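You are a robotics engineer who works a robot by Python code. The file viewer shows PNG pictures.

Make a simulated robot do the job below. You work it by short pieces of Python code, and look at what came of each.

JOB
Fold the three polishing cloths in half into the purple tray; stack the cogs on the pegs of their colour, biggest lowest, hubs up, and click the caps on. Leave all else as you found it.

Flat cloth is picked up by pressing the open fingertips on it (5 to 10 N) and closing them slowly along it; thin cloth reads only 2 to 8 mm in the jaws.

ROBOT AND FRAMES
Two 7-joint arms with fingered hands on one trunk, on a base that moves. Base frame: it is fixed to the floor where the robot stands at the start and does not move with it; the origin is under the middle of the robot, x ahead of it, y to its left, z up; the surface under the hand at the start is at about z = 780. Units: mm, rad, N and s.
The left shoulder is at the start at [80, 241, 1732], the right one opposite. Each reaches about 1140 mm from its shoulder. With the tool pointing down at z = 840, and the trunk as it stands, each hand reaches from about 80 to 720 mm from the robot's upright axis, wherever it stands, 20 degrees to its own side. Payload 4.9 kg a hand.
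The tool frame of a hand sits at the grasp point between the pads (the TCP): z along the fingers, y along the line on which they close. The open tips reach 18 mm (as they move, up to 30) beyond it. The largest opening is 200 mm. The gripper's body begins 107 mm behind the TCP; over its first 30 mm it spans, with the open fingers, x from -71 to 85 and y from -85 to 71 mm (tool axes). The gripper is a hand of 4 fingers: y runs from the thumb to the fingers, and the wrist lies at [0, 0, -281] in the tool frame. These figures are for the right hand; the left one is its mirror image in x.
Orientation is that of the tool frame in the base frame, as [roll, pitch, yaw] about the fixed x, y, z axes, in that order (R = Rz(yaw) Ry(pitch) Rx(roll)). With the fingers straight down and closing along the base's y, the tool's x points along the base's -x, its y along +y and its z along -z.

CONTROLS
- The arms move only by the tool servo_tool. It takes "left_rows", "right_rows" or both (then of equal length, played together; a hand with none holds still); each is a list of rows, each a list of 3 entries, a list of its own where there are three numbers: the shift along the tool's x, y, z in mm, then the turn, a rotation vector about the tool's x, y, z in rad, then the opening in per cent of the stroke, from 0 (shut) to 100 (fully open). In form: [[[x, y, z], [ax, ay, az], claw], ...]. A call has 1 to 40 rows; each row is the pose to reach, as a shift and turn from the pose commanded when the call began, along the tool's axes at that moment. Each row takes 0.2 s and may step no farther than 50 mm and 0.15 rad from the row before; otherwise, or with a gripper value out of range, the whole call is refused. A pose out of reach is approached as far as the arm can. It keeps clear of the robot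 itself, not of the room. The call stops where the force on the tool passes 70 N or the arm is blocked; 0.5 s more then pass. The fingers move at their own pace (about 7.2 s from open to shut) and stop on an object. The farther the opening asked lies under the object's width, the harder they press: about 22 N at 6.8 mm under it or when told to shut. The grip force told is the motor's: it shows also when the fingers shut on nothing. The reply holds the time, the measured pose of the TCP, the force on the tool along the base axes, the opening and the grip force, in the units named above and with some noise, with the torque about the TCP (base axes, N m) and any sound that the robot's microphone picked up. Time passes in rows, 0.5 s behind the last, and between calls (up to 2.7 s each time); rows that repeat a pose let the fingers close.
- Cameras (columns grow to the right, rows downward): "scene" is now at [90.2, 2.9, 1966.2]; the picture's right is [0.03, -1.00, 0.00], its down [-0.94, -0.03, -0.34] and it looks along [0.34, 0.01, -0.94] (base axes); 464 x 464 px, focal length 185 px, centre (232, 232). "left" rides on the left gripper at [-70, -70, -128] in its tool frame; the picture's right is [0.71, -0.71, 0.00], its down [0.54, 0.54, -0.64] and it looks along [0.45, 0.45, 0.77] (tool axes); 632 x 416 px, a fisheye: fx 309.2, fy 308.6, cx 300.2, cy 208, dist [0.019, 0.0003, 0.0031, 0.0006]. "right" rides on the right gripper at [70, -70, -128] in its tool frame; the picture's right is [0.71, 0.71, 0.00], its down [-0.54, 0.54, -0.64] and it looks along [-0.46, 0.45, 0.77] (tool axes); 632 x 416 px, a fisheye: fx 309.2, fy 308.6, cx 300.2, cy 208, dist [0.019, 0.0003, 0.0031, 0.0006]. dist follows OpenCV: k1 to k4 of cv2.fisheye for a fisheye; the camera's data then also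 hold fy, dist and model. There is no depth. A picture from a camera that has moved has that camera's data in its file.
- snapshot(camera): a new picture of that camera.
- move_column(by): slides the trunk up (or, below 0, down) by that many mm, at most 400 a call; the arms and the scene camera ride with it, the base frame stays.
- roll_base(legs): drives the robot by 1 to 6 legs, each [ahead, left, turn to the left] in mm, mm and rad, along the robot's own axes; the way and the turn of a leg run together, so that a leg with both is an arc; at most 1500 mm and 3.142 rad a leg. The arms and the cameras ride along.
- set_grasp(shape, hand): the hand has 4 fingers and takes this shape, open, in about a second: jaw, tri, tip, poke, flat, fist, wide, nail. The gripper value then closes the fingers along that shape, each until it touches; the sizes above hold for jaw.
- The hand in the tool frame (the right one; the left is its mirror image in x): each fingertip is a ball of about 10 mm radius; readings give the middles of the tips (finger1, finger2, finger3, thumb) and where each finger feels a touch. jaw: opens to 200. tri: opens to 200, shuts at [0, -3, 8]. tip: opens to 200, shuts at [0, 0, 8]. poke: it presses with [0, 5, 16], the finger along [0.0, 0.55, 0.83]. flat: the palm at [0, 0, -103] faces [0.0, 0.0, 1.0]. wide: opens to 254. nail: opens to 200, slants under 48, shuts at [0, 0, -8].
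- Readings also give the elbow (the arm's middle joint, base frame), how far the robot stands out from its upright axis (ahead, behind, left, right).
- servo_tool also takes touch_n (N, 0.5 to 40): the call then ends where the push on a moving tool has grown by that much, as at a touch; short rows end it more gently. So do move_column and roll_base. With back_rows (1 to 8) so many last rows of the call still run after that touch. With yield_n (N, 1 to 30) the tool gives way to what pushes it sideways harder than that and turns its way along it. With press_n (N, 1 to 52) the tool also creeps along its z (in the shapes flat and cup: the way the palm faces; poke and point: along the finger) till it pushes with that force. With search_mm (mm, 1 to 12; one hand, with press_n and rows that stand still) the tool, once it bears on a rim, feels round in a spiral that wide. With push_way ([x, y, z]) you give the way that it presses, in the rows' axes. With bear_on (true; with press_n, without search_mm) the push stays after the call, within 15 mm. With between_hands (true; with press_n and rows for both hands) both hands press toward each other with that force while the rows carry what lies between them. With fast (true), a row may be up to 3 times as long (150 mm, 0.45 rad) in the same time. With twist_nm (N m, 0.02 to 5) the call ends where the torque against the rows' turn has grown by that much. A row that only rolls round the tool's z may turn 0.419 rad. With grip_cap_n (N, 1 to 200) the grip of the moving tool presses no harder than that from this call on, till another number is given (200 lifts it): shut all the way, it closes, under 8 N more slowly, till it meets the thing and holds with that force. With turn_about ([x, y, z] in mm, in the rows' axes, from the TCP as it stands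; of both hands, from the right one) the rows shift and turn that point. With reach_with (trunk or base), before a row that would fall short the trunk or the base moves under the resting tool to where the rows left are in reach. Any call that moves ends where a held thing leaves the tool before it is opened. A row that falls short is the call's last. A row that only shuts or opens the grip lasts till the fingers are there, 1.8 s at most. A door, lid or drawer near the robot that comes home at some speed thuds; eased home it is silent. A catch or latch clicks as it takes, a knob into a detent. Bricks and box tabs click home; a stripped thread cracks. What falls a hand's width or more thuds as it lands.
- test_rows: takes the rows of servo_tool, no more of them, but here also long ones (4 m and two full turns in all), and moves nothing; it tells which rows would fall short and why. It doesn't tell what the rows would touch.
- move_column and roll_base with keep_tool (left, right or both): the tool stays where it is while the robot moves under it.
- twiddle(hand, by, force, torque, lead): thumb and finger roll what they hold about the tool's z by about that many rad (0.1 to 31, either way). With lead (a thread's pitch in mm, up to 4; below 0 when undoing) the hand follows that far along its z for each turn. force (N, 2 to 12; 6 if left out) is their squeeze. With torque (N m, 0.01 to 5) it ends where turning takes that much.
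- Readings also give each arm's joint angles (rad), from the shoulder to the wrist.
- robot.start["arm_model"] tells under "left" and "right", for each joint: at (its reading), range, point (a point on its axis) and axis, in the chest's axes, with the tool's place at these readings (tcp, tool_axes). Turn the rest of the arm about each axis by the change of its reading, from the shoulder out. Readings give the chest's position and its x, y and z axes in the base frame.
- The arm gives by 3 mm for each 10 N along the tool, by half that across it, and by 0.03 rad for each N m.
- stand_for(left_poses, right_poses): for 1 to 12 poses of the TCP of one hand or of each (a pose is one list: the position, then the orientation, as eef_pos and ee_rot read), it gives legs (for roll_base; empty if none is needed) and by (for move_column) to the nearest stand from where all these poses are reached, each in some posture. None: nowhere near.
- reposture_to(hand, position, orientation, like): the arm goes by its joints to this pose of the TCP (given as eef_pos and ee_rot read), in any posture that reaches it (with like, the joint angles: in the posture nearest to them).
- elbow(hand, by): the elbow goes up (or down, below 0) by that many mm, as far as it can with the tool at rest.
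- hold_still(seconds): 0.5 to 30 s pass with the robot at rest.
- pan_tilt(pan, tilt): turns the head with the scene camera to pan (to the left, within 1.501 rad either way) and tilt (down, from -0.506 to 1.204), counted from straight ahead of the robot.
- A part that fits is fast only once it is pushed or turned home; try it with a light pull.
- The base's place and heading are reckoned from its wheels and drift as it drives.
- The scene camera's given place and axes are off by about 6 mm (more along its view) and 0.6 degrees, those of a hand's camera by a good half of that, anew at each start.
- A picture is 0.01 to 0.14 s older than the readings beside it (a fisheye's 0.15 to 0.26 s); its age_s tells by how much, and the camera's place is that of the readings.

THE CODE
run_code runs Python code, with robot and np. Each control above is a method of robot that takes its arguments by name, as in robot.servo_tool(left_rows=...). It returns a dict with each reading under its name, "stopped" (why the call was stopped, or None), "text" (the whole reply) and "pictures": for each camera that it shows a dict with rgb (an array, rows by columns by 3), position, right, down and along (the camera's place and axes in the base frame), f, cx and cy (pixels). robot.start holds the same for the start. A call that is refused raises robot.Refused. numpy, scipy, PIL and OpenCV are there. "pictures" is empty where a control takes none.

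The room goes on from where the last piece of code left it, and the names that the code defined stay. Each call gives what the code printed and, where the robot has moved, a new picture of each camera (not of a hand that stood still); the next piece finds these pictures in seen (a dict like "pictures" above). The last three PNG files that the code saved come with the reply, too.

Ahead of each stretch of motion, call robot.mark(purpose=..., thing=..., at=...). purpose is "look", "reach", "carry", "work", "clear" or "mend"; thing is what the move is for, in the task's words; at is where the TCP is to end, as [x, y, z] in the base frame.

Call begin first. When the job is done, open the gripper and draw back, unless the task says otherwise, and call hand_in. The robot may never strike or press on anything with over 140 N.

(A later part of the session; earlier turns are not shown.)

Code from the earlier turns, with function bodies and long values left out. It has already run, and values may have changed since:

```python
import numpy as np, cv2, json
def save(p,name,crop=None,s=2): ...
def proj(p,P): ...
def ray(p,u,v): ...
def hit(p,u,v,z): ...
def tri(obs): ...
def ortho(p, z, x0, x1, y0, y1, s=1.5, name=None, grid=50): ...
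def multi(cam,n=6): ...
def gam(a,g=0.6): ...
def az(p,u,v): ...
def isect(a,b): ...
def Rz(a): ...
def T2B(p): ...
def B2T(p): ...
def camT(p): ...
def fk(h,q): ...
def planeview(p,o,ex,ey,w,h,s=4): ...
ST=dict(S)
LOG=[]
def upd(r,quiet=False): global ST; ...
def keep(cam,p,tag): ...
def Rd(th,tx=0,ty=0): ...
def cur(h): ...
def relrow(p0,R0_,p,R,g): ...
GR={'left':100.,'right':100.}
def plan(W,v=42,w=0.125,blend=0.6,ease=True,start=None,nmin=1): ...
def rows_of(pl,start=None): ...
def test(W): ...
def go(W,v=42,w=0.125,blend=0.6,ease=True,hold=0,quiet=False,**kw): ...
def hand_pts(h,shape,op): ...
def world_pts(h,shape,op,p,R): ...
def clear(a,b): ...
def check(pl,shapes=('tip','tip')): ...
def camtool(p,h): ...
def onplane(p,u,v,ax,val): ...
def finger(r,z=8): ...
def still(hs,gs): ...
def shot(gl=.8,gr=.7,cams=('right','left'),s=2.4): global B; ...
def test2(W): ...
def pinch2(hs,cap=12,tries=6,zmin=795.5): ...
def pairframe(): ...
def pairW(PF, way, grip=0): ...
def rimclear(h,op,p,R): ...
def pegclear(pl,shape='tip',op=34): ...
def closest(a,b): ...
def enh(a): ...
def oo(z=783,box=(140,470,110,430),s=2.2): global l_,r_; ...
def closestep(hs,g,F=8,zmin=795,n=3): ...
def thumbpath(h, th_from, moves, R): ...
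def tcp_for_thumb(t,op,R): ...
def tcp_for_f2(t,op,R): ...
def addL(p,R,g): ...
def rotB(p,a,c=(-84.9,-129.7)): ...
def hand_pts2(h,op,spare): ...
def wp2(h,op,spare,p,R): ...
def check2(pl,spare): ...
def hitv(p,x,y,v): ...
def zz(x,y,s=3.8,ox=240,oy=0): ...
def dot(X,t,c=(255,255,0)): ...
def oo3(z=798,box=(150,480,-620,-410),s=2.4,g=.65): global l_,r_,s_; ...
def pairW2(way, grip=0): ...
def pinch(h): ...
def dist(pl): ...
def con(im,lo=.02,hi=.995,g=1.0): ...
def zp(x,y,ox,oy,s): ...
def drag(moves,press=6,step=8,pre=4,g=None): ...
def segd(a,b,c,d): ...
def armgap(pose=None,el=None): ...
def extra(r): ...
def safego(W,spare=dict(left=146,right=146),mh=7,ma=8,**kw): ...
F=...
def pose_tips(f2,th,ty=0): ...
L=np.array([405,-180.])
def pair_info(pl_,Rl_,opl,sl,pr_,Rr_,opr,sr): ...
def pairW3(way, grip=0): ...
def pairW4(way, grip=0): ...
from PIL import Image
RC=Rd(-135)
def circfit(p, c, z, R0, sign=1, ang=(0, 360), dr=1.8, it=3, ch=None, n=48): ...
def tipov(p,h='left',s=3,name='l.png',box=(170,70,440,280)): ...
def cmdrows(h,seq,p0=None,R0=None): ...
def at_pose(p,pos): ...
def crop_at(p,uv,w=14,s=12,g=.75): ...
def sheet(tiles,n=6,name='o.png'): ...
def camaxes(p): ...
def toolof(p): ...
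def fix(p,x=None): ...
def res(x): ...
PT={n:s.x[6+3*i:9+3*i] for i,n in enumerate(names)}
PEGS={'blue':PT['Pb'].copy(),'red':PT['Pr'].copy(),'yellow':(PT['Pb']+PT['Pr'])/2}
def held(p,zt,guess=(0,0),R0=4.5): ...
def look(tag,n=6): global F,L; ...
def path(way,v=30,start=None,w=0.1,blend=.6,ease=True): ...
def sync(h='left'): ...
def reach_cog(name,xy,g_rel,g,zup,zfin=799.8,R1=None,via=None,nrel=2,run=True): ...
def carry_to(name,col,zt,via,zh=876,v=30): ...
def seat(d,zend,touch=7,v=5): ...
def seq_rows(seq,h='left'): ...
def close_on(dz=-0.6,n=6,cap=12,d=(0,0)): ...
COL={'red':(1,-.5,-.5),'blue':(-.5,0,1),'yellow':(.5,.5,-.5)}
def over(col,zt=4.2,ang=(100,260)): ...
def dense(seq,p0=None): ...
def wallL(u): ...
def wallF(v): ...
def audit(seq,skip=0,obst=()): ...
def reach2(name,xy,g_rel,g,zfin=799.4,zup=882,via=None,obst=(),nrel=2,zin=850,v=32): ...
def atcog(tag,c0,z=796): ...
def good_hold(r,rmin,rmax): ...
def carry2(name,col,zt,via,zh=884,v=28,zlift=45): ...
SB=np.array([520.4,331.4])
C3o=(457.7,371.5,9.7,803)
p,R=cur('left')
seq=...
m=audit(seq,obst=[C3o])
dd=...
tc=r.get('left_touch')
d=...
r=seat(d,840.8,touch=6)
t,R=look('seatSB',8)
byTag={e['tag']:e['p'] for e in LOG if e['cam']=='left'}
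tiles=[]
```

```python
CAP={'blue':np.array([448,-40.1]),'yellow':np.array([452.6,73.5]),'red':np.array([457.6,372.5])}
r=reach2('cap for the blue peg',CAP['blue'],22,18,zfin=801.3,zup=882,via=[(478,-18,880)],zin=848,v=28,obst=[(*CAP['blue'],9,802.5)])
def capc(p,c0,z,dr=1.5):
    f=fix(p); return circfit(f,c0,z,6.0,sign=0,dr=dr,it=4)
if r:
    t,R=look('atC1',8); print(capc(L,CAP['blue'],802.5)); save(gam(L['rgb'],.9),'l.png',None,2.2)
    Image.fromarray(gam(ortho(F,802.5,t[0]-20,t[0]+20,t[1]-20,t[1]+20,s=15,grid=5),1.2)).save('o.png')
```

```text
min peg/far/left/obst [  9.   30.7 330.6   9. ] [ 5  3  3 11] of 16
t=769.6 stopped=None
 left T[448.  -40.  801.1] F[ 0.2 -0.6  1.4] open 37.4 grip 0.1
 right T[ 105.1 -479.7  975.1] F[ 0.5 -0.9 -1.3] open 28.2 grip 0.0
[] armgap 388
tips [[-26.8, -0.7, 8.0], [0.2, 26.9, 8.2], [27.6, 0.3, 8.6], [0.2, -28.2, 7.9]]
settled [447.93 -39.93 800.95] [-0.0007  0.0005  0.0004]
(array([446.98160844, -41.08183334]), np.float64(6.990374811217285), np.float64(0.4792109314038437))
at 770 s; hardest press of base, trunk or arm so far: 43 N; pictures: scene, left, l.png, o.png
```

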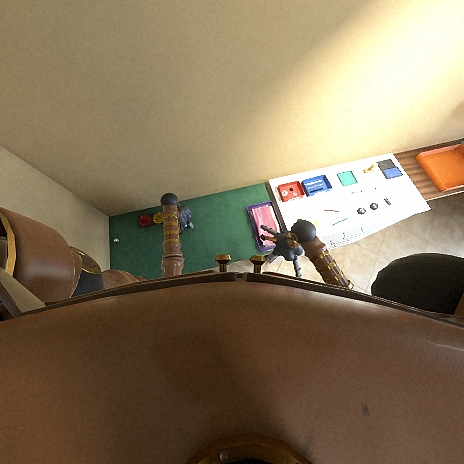

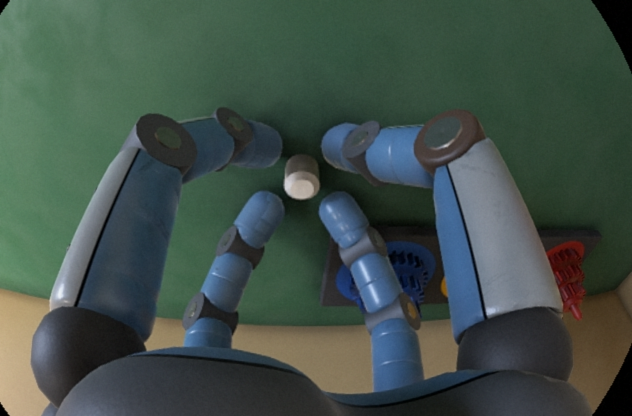

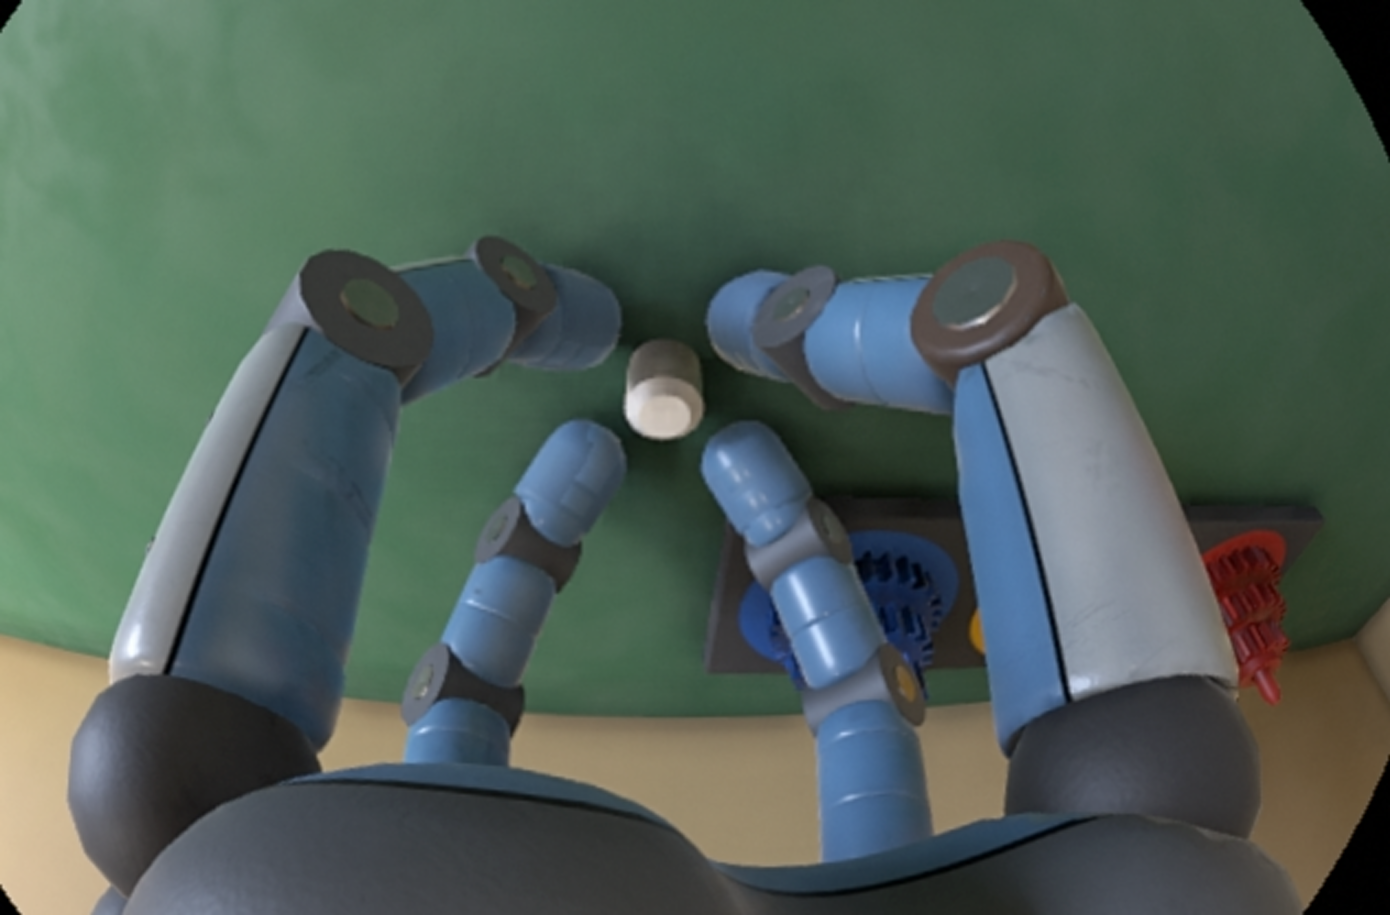

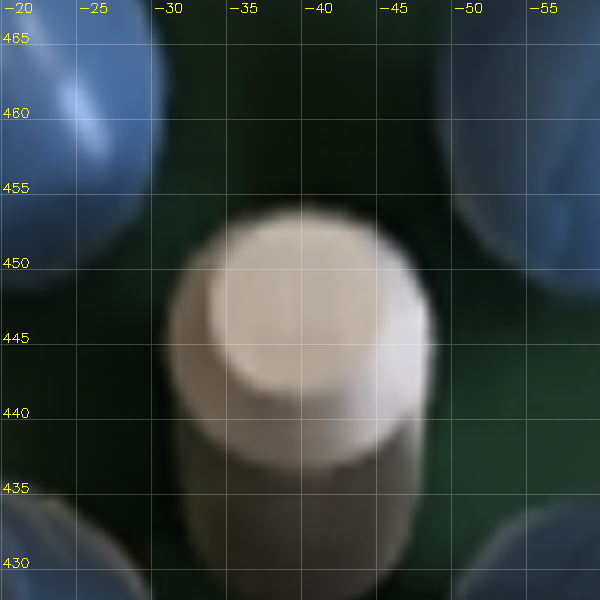

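```python
r=close_on(dz=0,cap=20,n=6)
t,R=look('gripC1',8); save(gam(L['rgb'],.7),'l.png',(250,120,350,230),9)
Image.fromarray(gam(ortho(F,802.5,t[0]-20,t[0]+20,t[1]-20,t[1]+20,s=15,grid=5),.7)).save('o.png')
```

```text
t=772.0 stopped=None
 left T[448.1 -39.9 801.1] F[ 0.3 -0.5  1.5] open 13.3 grip 20.0
 right T[ 105.1 -479.7  975.2] F[ 0.4 -0.7 -1.3] open 28.2 grip 0.1
tips [[-14.6, 0.7, 7.9], [0.1, 14.7, 6.6], [16.5, 0.6, 7.4], [0.1, -15.5, 7.3]] touch [[-7.8, 0.4, 6.3], [0.0, 9.1, 6.2], [8.6, -0.6, 6.2], [-0.1, -9.4, 4.7]] [0.43, -0.43, 1.7]
settled [448.05 -39.85 801.06] [-0.0006  0.0006  0.0004]
at 772 s; hardest press of base, trunk or arm so far: 43 N; pictures: scene, left, l.png, o.png
```

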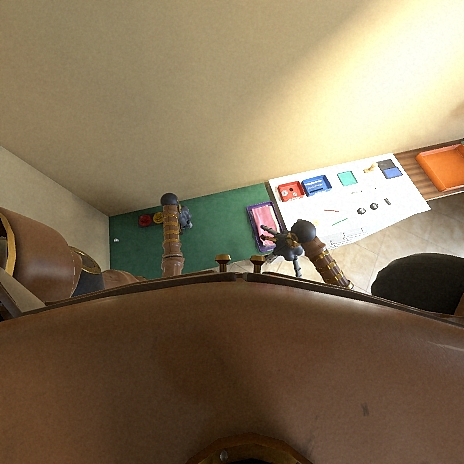

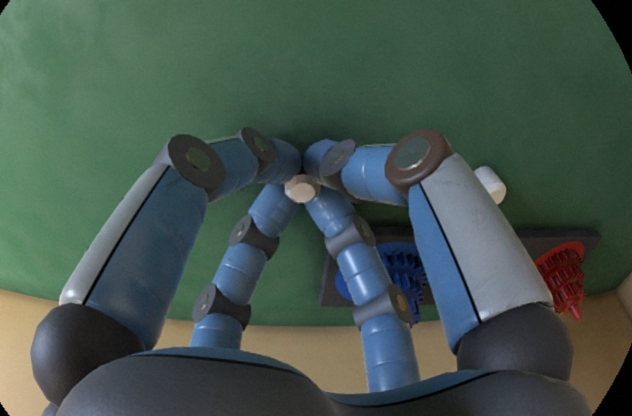

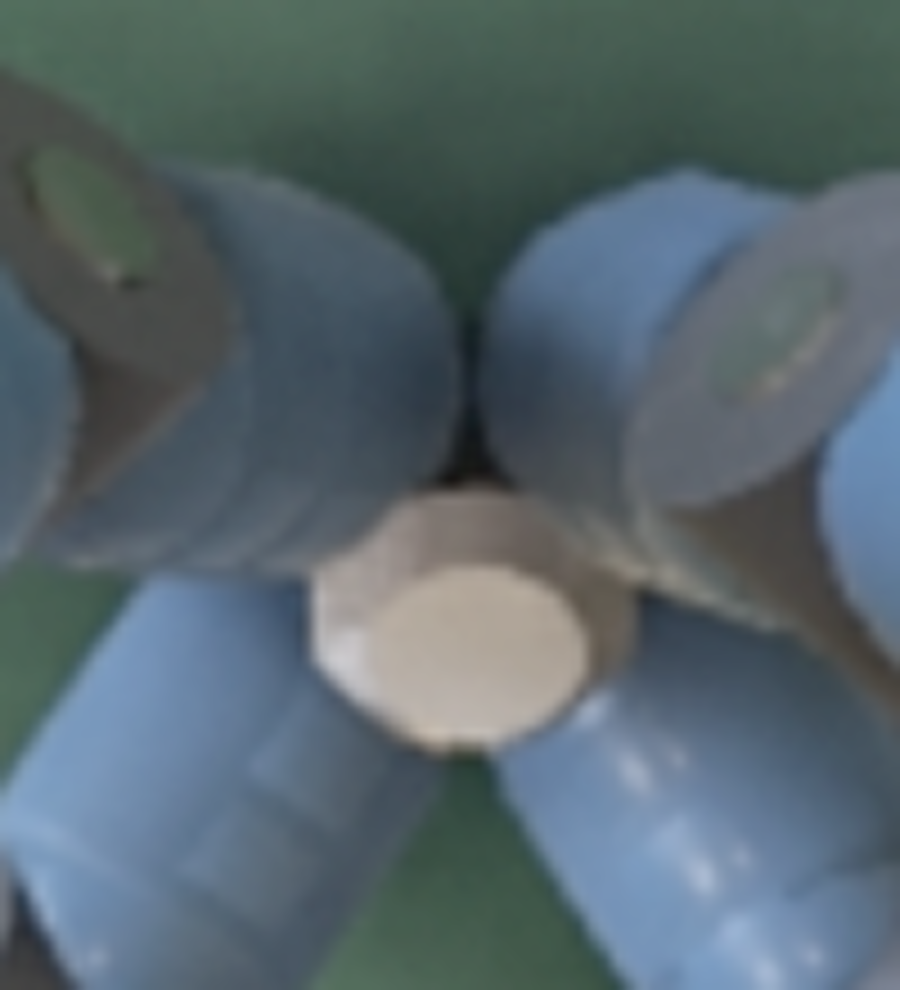

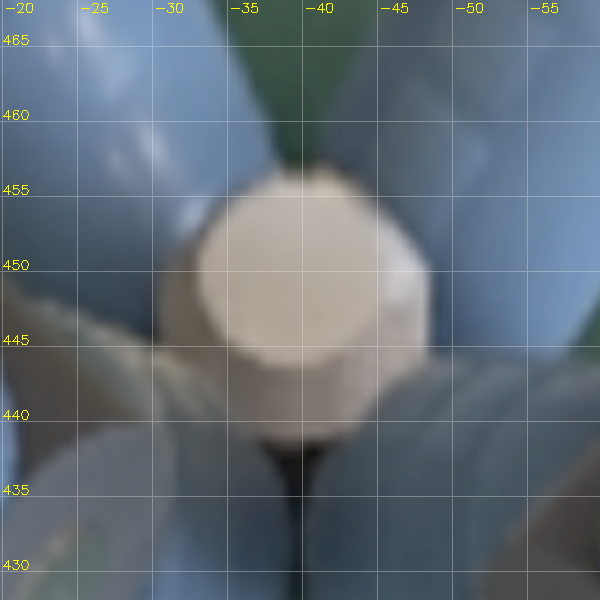

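```python
def cap_off():
    tc=np.array(ST['left_touch'],float); ft=np.array(ST['left_fingertips'],float)
    return np.array([(tc[0,0]+tc[2,0]+ft[0,0]+ft[2,0])/4,(tc[1,1]+tc[3,1]+ft[1,1]+ft[3,1])/4,0])
def carry_cap(col,via,zh=877,v=28,zlift=45):
    o=cap_off(); tgt=PEGS[col]-RC@o; p,R=cur('left')
    seq=path([(p+[0,0,zlift],R,0)]+[(np.array(q,float),RC,0) for q in via]+[((tgt[0],tgt[1],zh+7),RC,0)],v=v,blend=.45)+[(np.r_[tgt[:2],zh],RC,0)]*2
    m=audit(seq)
    if m.min()<2.5: print('NOT RUN'); return None
    robot.mark(purpose='carry',thing='cap onto %s peg'%col,at=T2B(np.array([*tgt[:2],856.])).tolist())
    r=upd(robot.servo_tool(left_rows=seq_rows(seq))); print('touch',r.get('left_touch'),'tips',r['left_fingertips']); return r
def over_cap(col):
    t,R=look('capover'+col,8); b=t+R@cap_off(); c,Rd_,e2=circfit(F,PEGS[col],793,37.3,sign=-1,ang=(100,260),dr=3,ch=COL[col])
    print('cap T',b.round(2),'disc',c.round(2),round(Rd_,2),round(e2,2),'corr',(c-b[:2]).round(2))
    save(gam(L['rgb'],.7),'l.png',(200,50,400,230),6)
    Image.fromarray(gam(ortho(F,t[2]+3.7,t[0]-20,t[0]+20,t[1]-20,t[1]+20,s=15,grid=5),.7)).save('o.png'); return c-b[:2]
r=carry_cap('blue',[(470,-24,886)])
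if r: d=over_cap('blue')
```

```text
min peg/far/left/obst [ 10.4  35.2 336.2  99. ] [8 7 7 0] of 10
t=774.2 stopped=None
 left T[532.6  22.  877. ] F[0.7 0.7 0.8] open 13.3 grip 19.9
 right T[ 105.1 -479.4  975.3] F[ 0.5 -0.9 -1.3] open 28.2 grip 0.0
touch [[-7.7, 0.2, 5.9], [0.5, 9.1, 6.2], [9.5, 0.3, 5.9], [0.0, -9.0, 5.5]] tips [[-14.6, 0.7, 7.9], [0.1, 14.7, 6.6], [16.5, 0.6, 7.4], [0.1, -15.5, 7.3]]
settled [532.5   22.08 877.01] [ 0.0004 -0.0006  0.0008]
cap T [533.03  22.85 877.01] disc [531.78  21.57] 37.13 0.07 corr [-1.25 -1.29]
at 774 s; hardest press of base, trunk or arm so far: 43 N; pictures: scene, left, l.png, o.png
```

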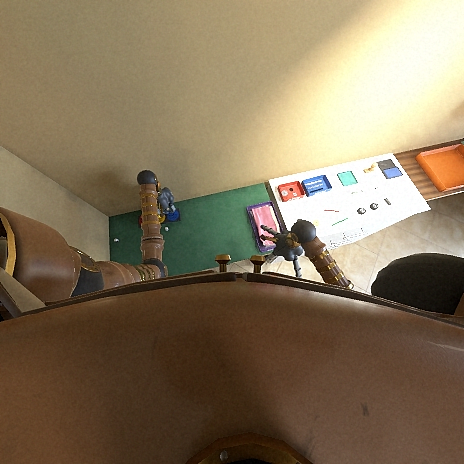

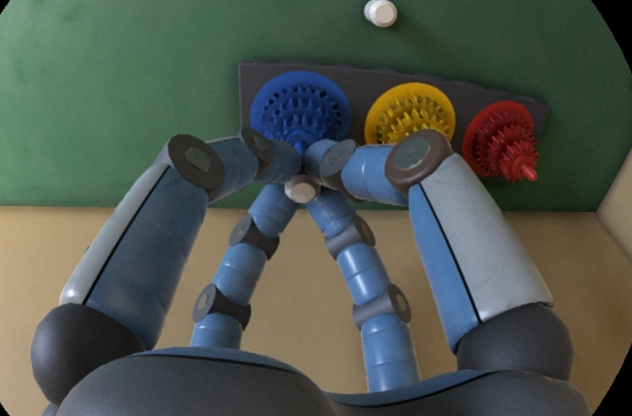

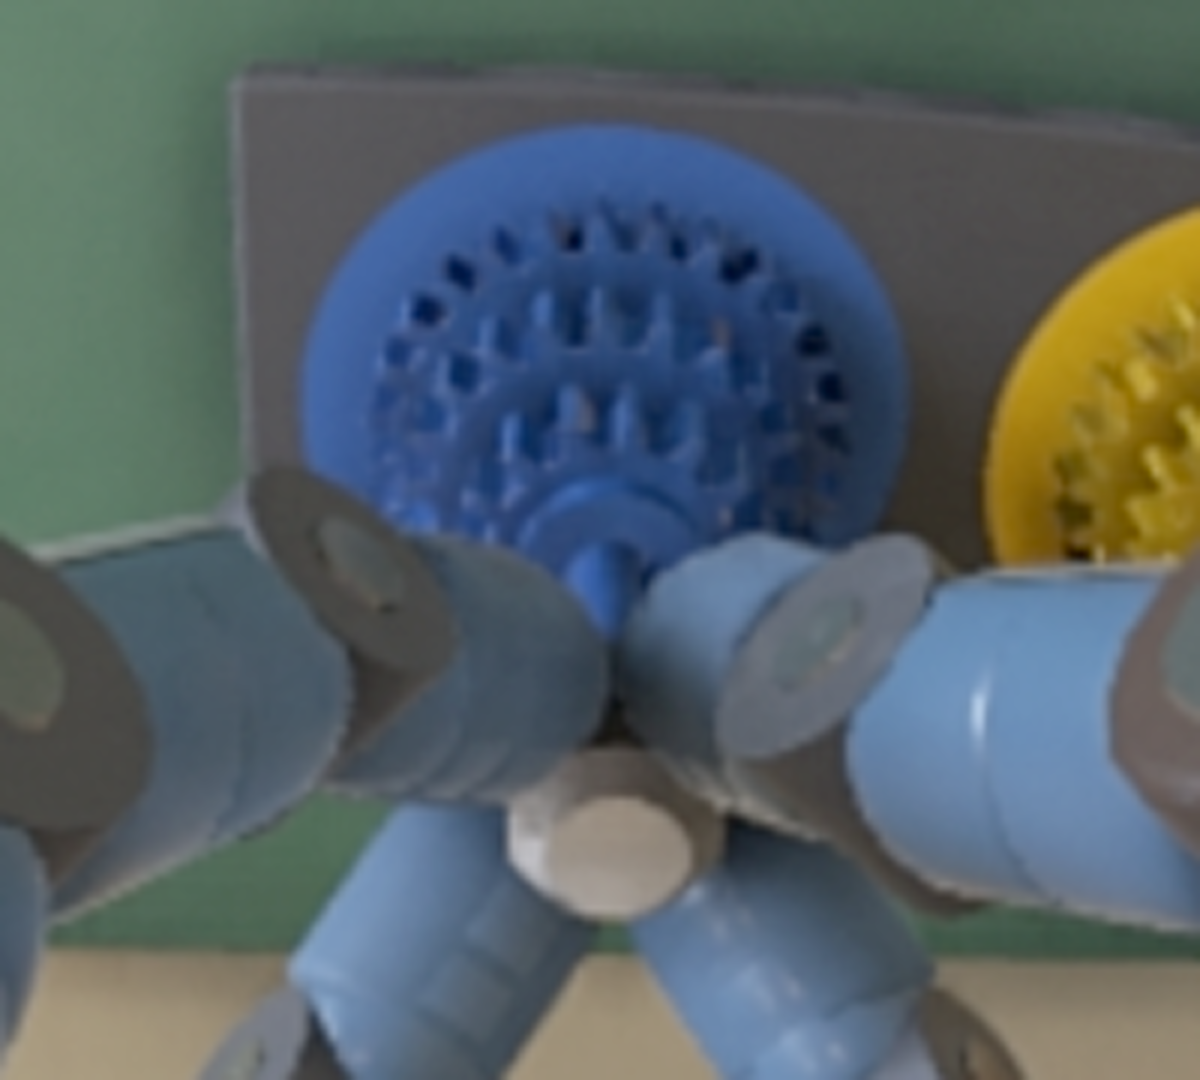

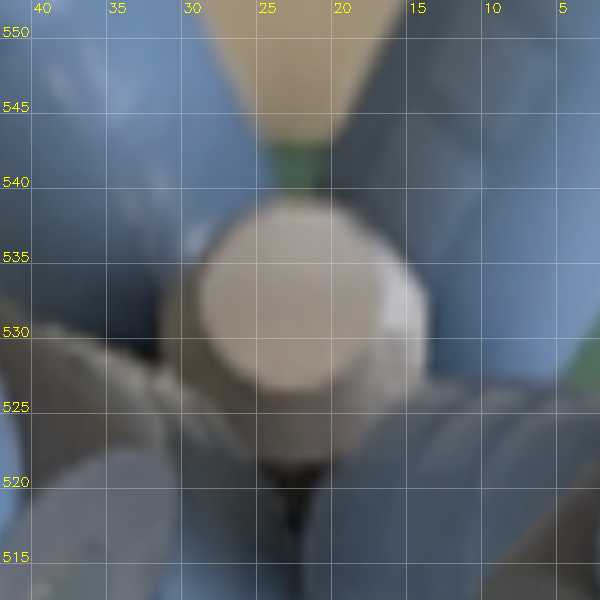

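```python
robot.mark(purpose='work',thing='click cap onto blue peg',at=T2B(np.array([531.4,21,856.])).tolist())
r=seat(d*.9,854.5,touch=8,v=2.5); print(r['text'][:0]); print([l for l in r['text'].split('\n') if 'ound' in l or 'click' in l or 'mic' in l]); print(r['left_fingertips'])
t,R=look('cap1touch',6); save(gam(L['rgb'],.7),'l.png',(200,50,400,230),6)
```

```text
t=776.7 stopped=None
 left T[531.7  20.7 854.9] F[0.6 0.2 2.7] open 13.6 grip 20.6
 right T[ 105.2 -479.3  975.3] F[ 0.5 -0.9 -1.2] open 28.2 grip 0.0
['left_touch: [[-8.1, -0.5, 6.9], [-0.3, 9.0, 5.6], [8.3, -0.4, 4.9], [0.0, -8.8, 6.3]]'] armgap 449

[]
[[-14.6, 0.7, 7.9], [0.1, 14.7, 6.6], [16.1, 0.4, 7.0], [0.1, -15.5, 7.3]]
settled [531.65  20.76 854.83] [-0.0004  0.0005  0.0006]
at 777 s; hardest press of base, trunk or arm so far: 43 N; pictures: scene, left, l.png
```

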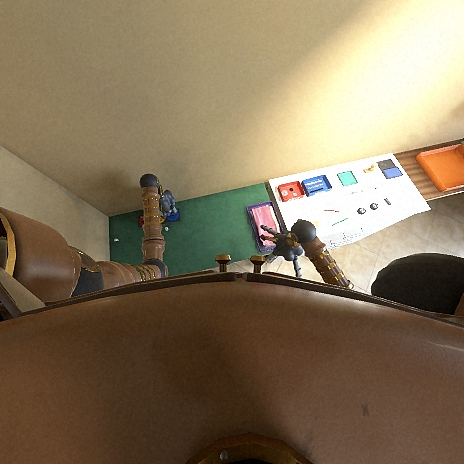

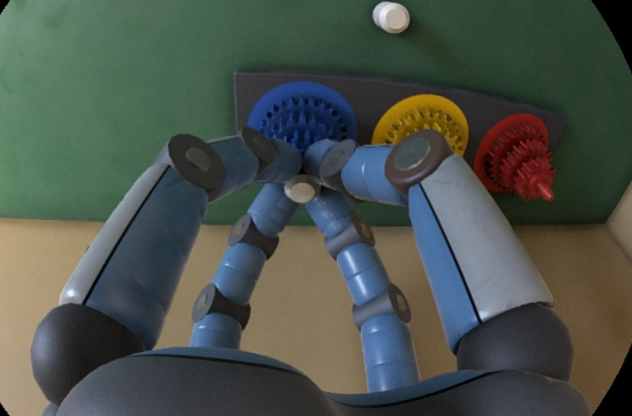

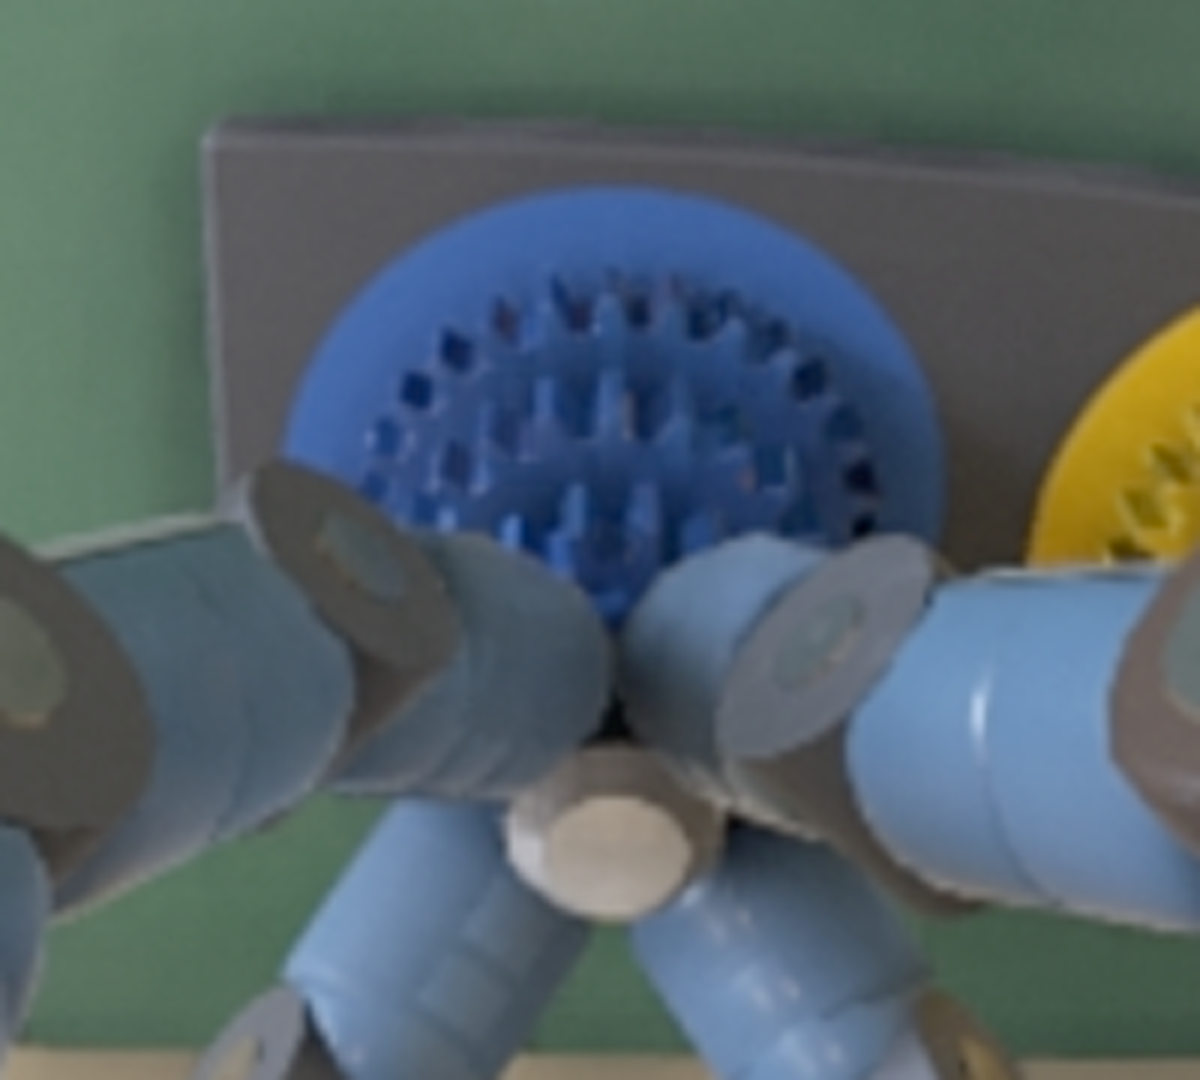

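```python
r=upd(robot.servo_tool(left_rows=[[[0,0,0],[0,0,0],0.0]]*8,press_n=16)); 
print('\n'.join(l for l in r['text'].split('\n') if not l.startswith(('right','chest','head','trunk','stands','robot x','left_joint','left_elbow'))))
t,R=look('cap1press',6); save(gam(L['rgb'],.7),'l.png',(200,50,400,230),6)
```

```text
t=778.5 stopped=None
 left T[532.1  20.9 852.8] F[-1.9  0.7 15.1] open 13.9 grip 20.3
 right T[ 104.6 -479.9  975. ] F[ 0.5 -0.9 -1.3] open 28.2 grip 0.1
time_s: 778.5
left_eef_pos: [504.8, 169.7, 852.8]
left_ee_rot: [3.14, -0.003, 1.07]
left_ft_force: [-2.0, 0.1, 15.1]
left_mean force: [0.19, 0.56, 13.07]
left_ft_torque: [0.15, 0.03, -0.16]
left_opening: 13.9
left_gripper_force: 20.3
left_shape: jaw
left_fingertips: [[-14.6, 0.7, 7.9], [0.1, 14.7, 6.6], [14.8, 0.0, 6.5], [0.1, -15.5, 7.3]]
left_touch: [[-8.7, 0.4, 6.9], [0.0, 9.1, 5.4], [9.2, 0.4, 6.3], [-0.1, -8.7, 6.1]]
left joints allow a turn about the tool's z of: [3.316, -3.665]
heard: snap
hardest press of base, trunk or arm so far: 43 N
settled [532.1   21.12 852.75] [-0.0014  0.0026  0.0007]
at 779 s; hardest press of base, trunk or arm so far: 43 N; pictures: scene, l.png
```

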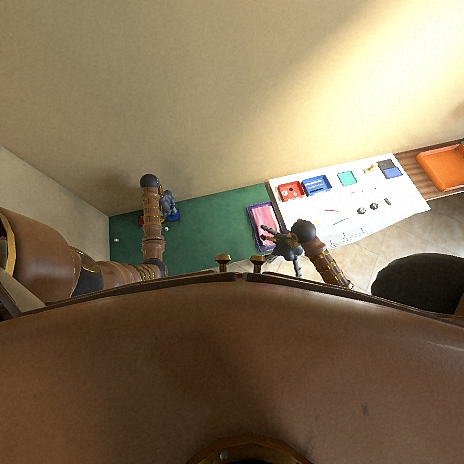

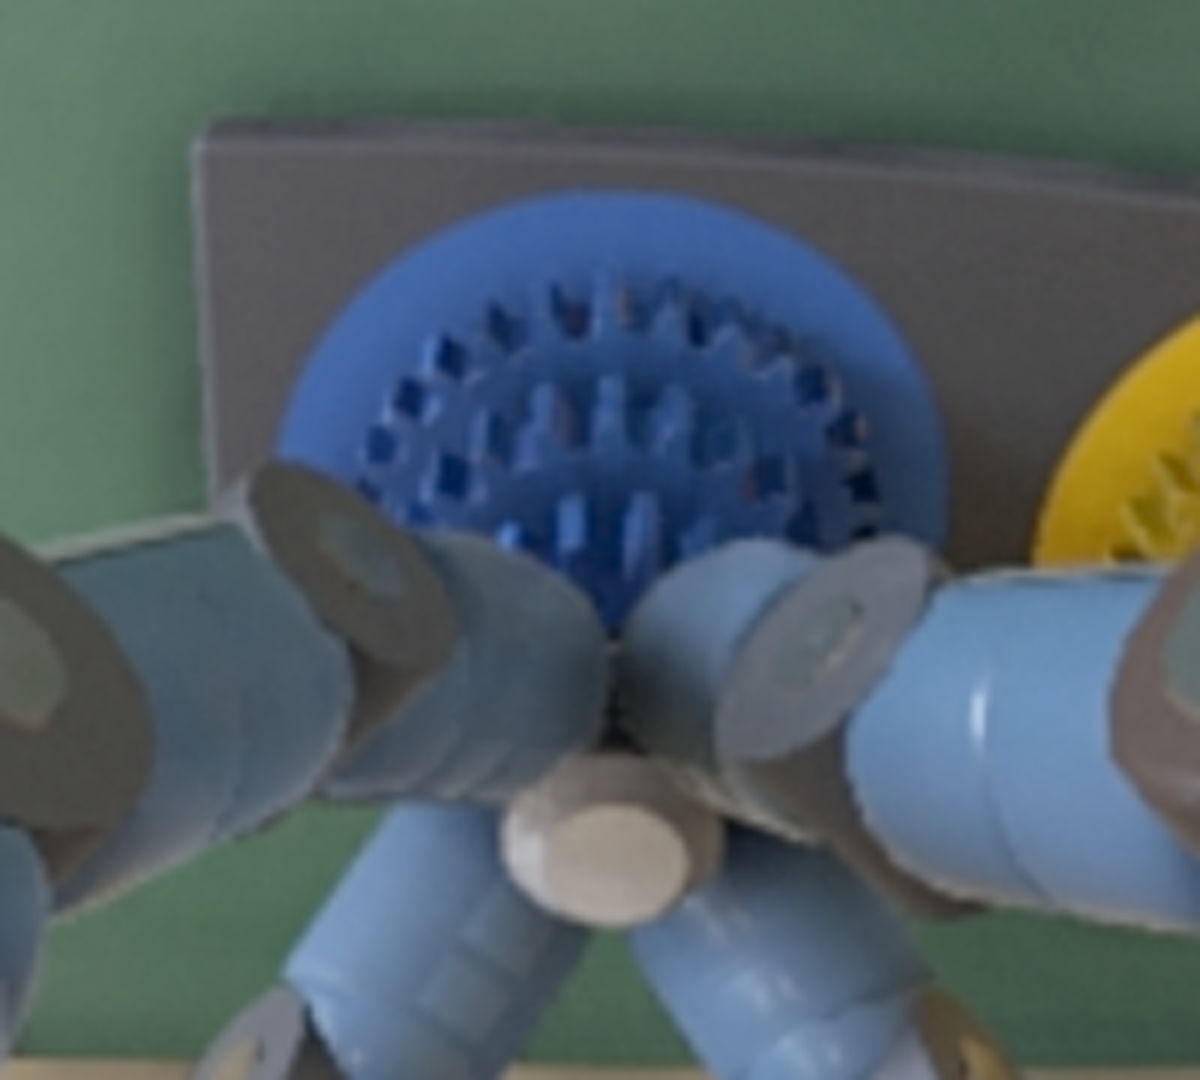

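```python
def brief(r): print([l for l in r['text'].split('\n') if l.startswith(('heard','left_mean','stopped','left_touch'))])
r=upd(robot.servo_tool(left_rows=[[[0,0,-z],[0,0,0],0.0] for z in (2.5,4.8,6.2,6.2,6.2)])); brief(r)
t,R=look('cap1pull',6); save(gam(L['rgb'],.7),'l.png',(200,50,400,230),6)
```

```text
t=779.6 stopped=None
 left T[532.   21.  853.4] F[1.7 0.4 2.6] open 13.9 grip 20.0
 right T[ 105.2 -479.3  975.4] F[ 0.4 -0.7 -1.3] open 28.2 grip 0.0
['left_mean force: [1.66, 0.86, 2.82]', 'left_touch: [[-8.3, 0.2, 6.1], [0.2, 8.9, 5.5], [9.3, -0.1, 5.7], [0.2, -9.5, 6.5]]']
settled [531.96  21.23 853.46] [-0.0009  0.0004  0.0009]
at 780 s; hardest press of base, trunk or arm so far: 43 N; pictures: scene, l.png
```

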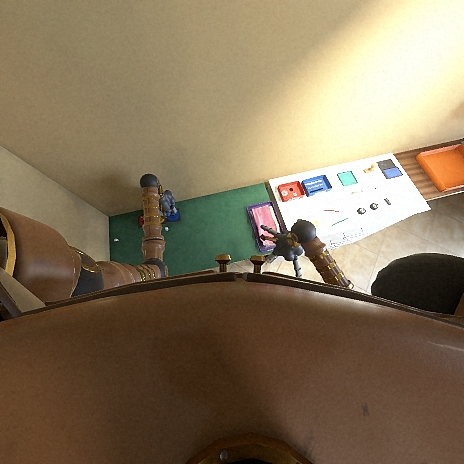

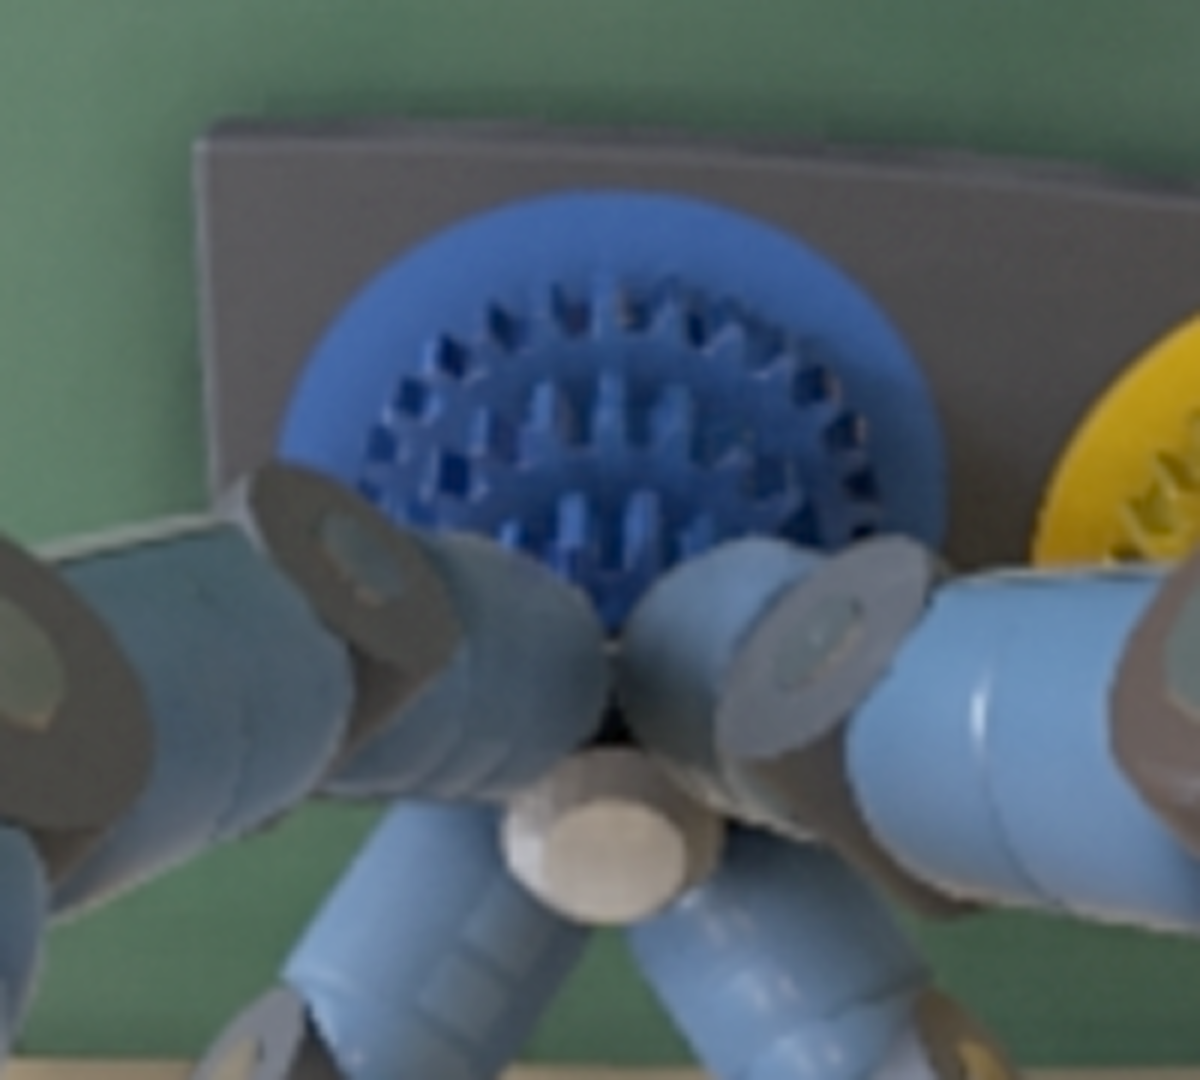

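```python
r=upd(robot.servo_tool(left_rows=[[[0,0,-z],[0,0,0],0.0] for z in (1.8,3,3,3)])); brief(r)
t,R=look('cap1pull2',6); save(gam(L['rgb'],.7),'l.png',(200,50,400,230),6)
```

```text
t=780.5 stopped=None
 left T[531.9  21.  853.8] F[ 2.5  0.4 -4.8] open 13.9 grip 20.2
 right T[ 105.5 -479.1  975.5] F[ 0.5 -0.9 -1.3] open 28.2 grip 0.0
['left_mean force: [3.55, 1.18, -4.4]', 'left_touch: [[-7.5, 0.0, 6.3], [0.1, 9.2, 6.9], [8.8, 0.5, 6.3], [0.2, -9.1, 5.8]]']
settled [531.85  21.21 853.83] [-0.0012 -0.0003  0.0014]
at 781 s; hardest press of base, trunk or arm so far: 43 N; pictures: scene, l.png
```

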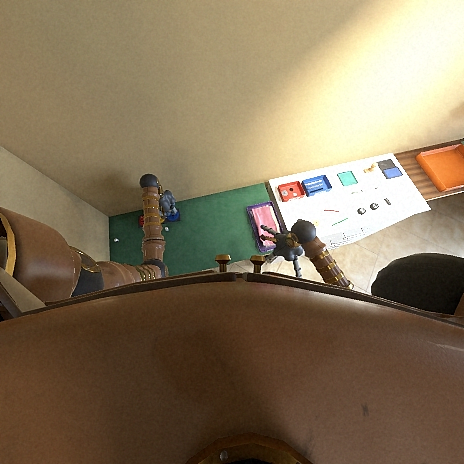

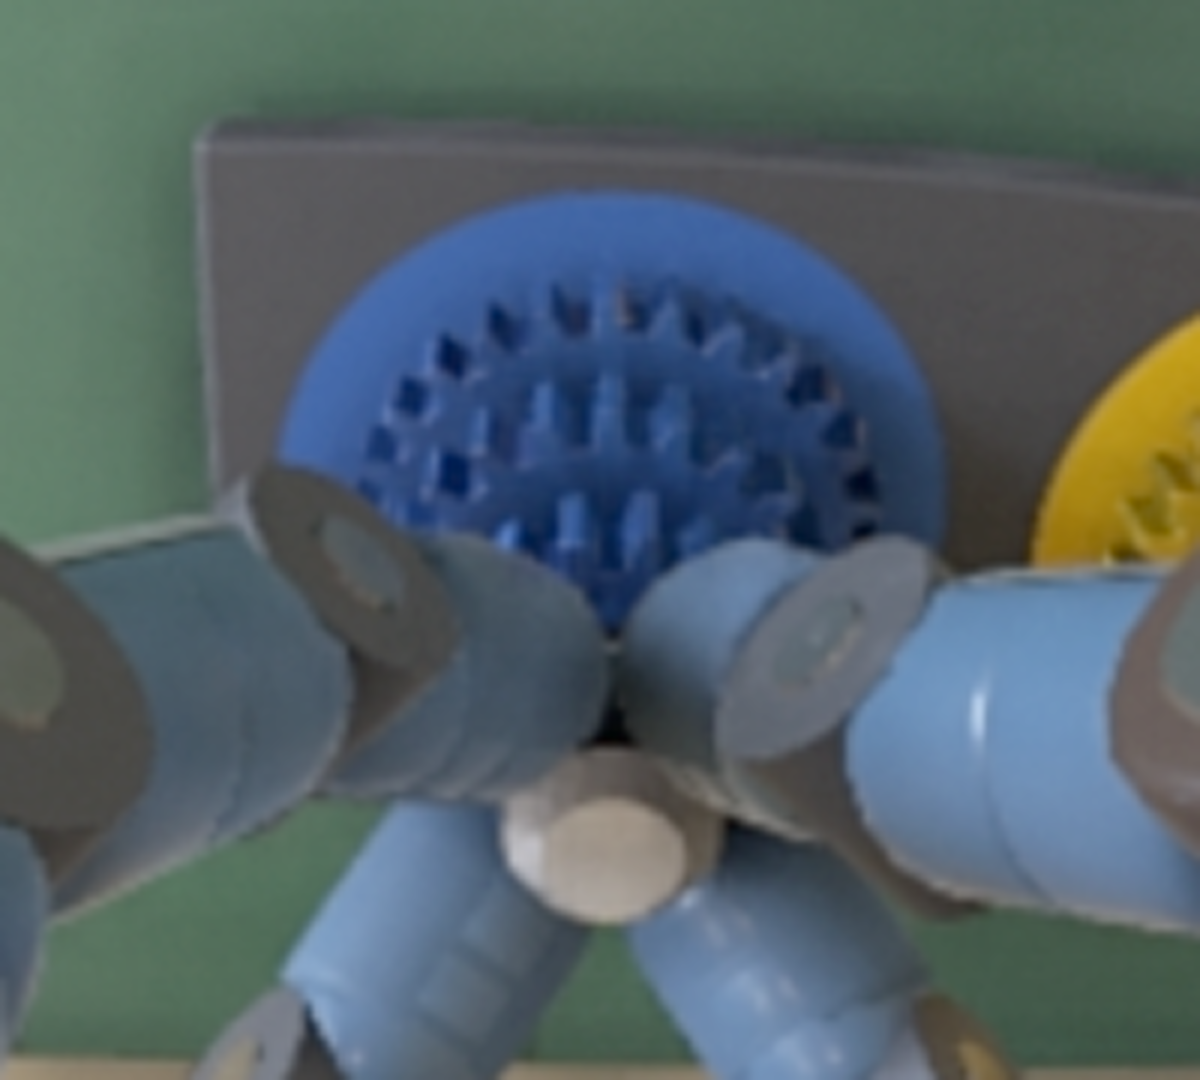

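```python
def seq_rows(seq,h='left'):
    p,R=cur(h); Ff=B2T(ST[h+'_ft_force']); f=Ff[2]-1.2; p=p-[0,0,.33*f*(abs(f)>1)]
    return [relrow(p,R,q,Rq,g) for q,Rq,g in seq]
CAPPED=[(*PEGS['blue'][:2],9,858)]
r=reach2('cap for the yellow peg',CAP['yellow'],19,18,zfin=801.3,zup=888,via=[(476,58,884)],zin=848,v=26,nrel=3,obst=[(*CAP['yellow'],9,802.5)]+CAPPED)
if r:
    t,R=look('atC2',8); save(gam(L['rgb'],.9),'l.png',None,2.2)
    Image.fromarray(gam(ortho(F,802.5,t[0]-20,t[0]+20,t[1]-20,t[1]+20,s=15,grid=5),1.2)).save('o.png')
```

```text
min peg/far/left/obst [ 12.1  33.7 282.1   7.1] [14  4 11 12] of 17
t=784.0 stopped=None
 left T[451.7  73.1 801.8] F[0.2 0.9 1.4] open 35.4 grip 0.1
 right T[ 105.1 -479.5  975.2] F[ 0.6 -0.9 -1.4] open 28.2 grip 0.1
[] armgap 411
tips [[-28.0, 0.4, 8.6], [-0.3, 28.1, 7.8], [28.5, 0.0, 7.7], [0.6, -27.1, 7.7]]
settled [451.7   73.07 801.72] [-0.0002  0.0004  0.0005]
at 784 s; hardest press of base, trunk or arm so far: 43 N; pictures: scene, left, l.png, o.png
```

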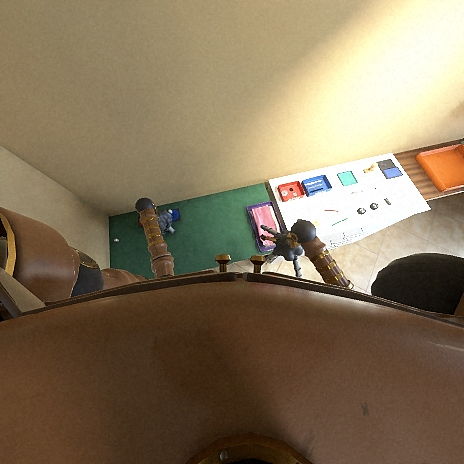

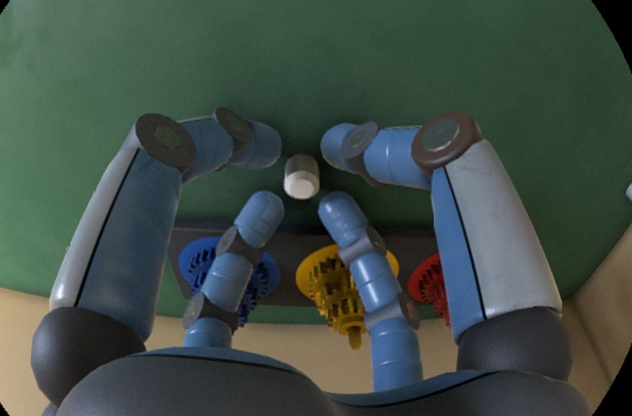

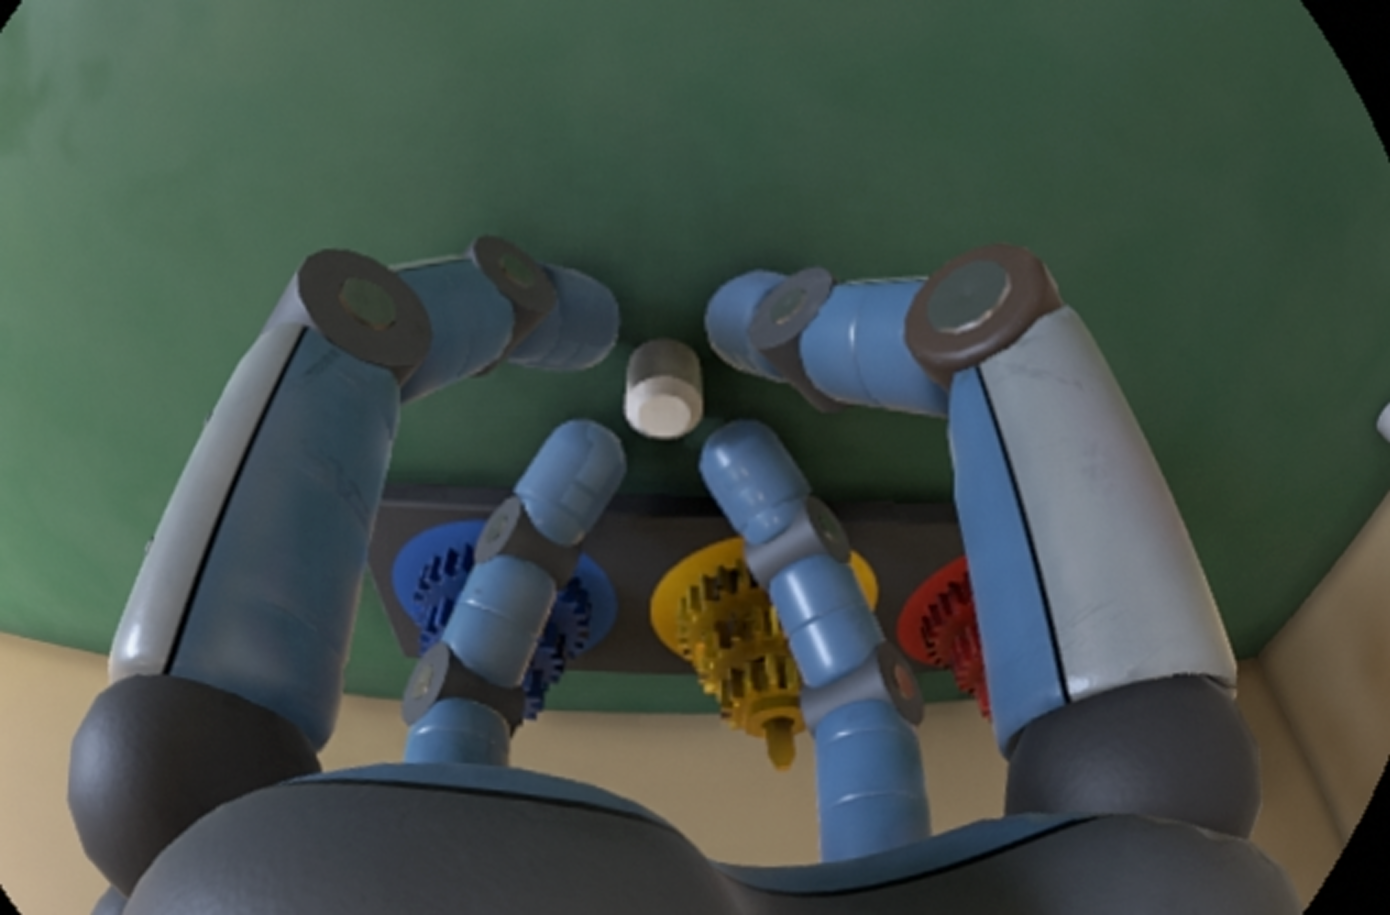

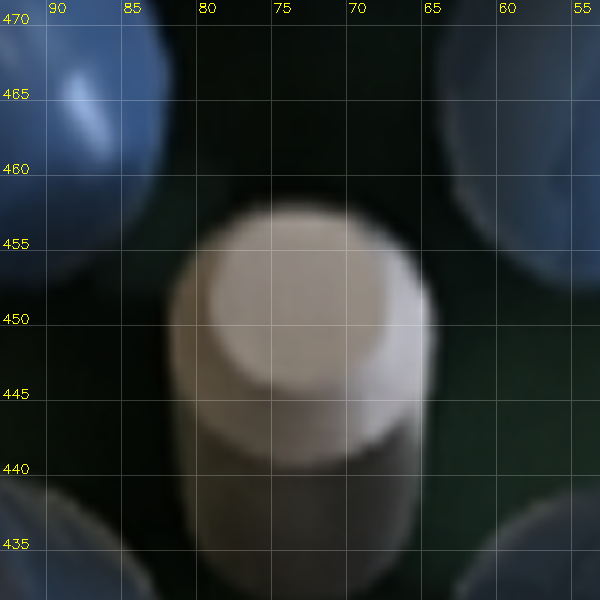

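```python
r=close_on(dz=.5,cap=20,n=6)
tc=r.get('left_touch')
if tc and all(x is not None for x in tc) and r['left_opening']>10:
    r=carry_cap('yellow',[(474,82,886)])
    if r: d=over_cap('yellow')
```

```text
t=786.4 stopped=None
 left T[451.6  73.  801.3] F[0.1 1.3 1. ] open 13.9 grip 19.7
 right T[ 105.2 -479.4  975.2] F[ 0.5 -1.  -1.4] open 28.2 grip 0.1
tips [[-15.9, -0.2, 6.9], [-1.0, 16.6, 6.9], [13.7, 0.1, 7.4], [-0.3, -13.1, 6.8]] touch [[-9.7, -0.2, 5.4], [-1.8, 9.3, 6.3], [8.5, 0.3, 6.4], [-0.1, -8.5, 5.1]] [-0.29, 1.27, 0.96]
min peg/far/left/obst [ 10.4  31.6 249.4  99. ] [7 6 6 0] of 9
t=788.5 stopped=None
 left T[537.3 108.  877.1] F[0.4 1.  1.4] open 13.9 grip 20.1
 right T[ 105.1 -479.2  975.3] F[ 0.4 -1.5 -1. ] open 28.2 grip 0.0
touch [[-10.6, 0.2, 6.1], [-0.9, 9.2, 5.8], [8.6, -0.1, 5.8], [0.1, -7.7, 5.2]] tips [[-15.9, -0.2, 6.9], [-1.0, 16.6, 6.9], [13.7, 0.1, 7.4], [-0.3, -13.1, 6.8]]
settled [537.23 108.08 876.95] [ 0.     -0.0002  0.0005]
cap T [537.37 106.46 876.95] disc [537.05 106.03] 37.44 0.1 corr [-0.32 -0.43]
at 788 s; hardest press of base, trunk or arm so far: 43 N; pictures: scene, left, l.png, o.png
```

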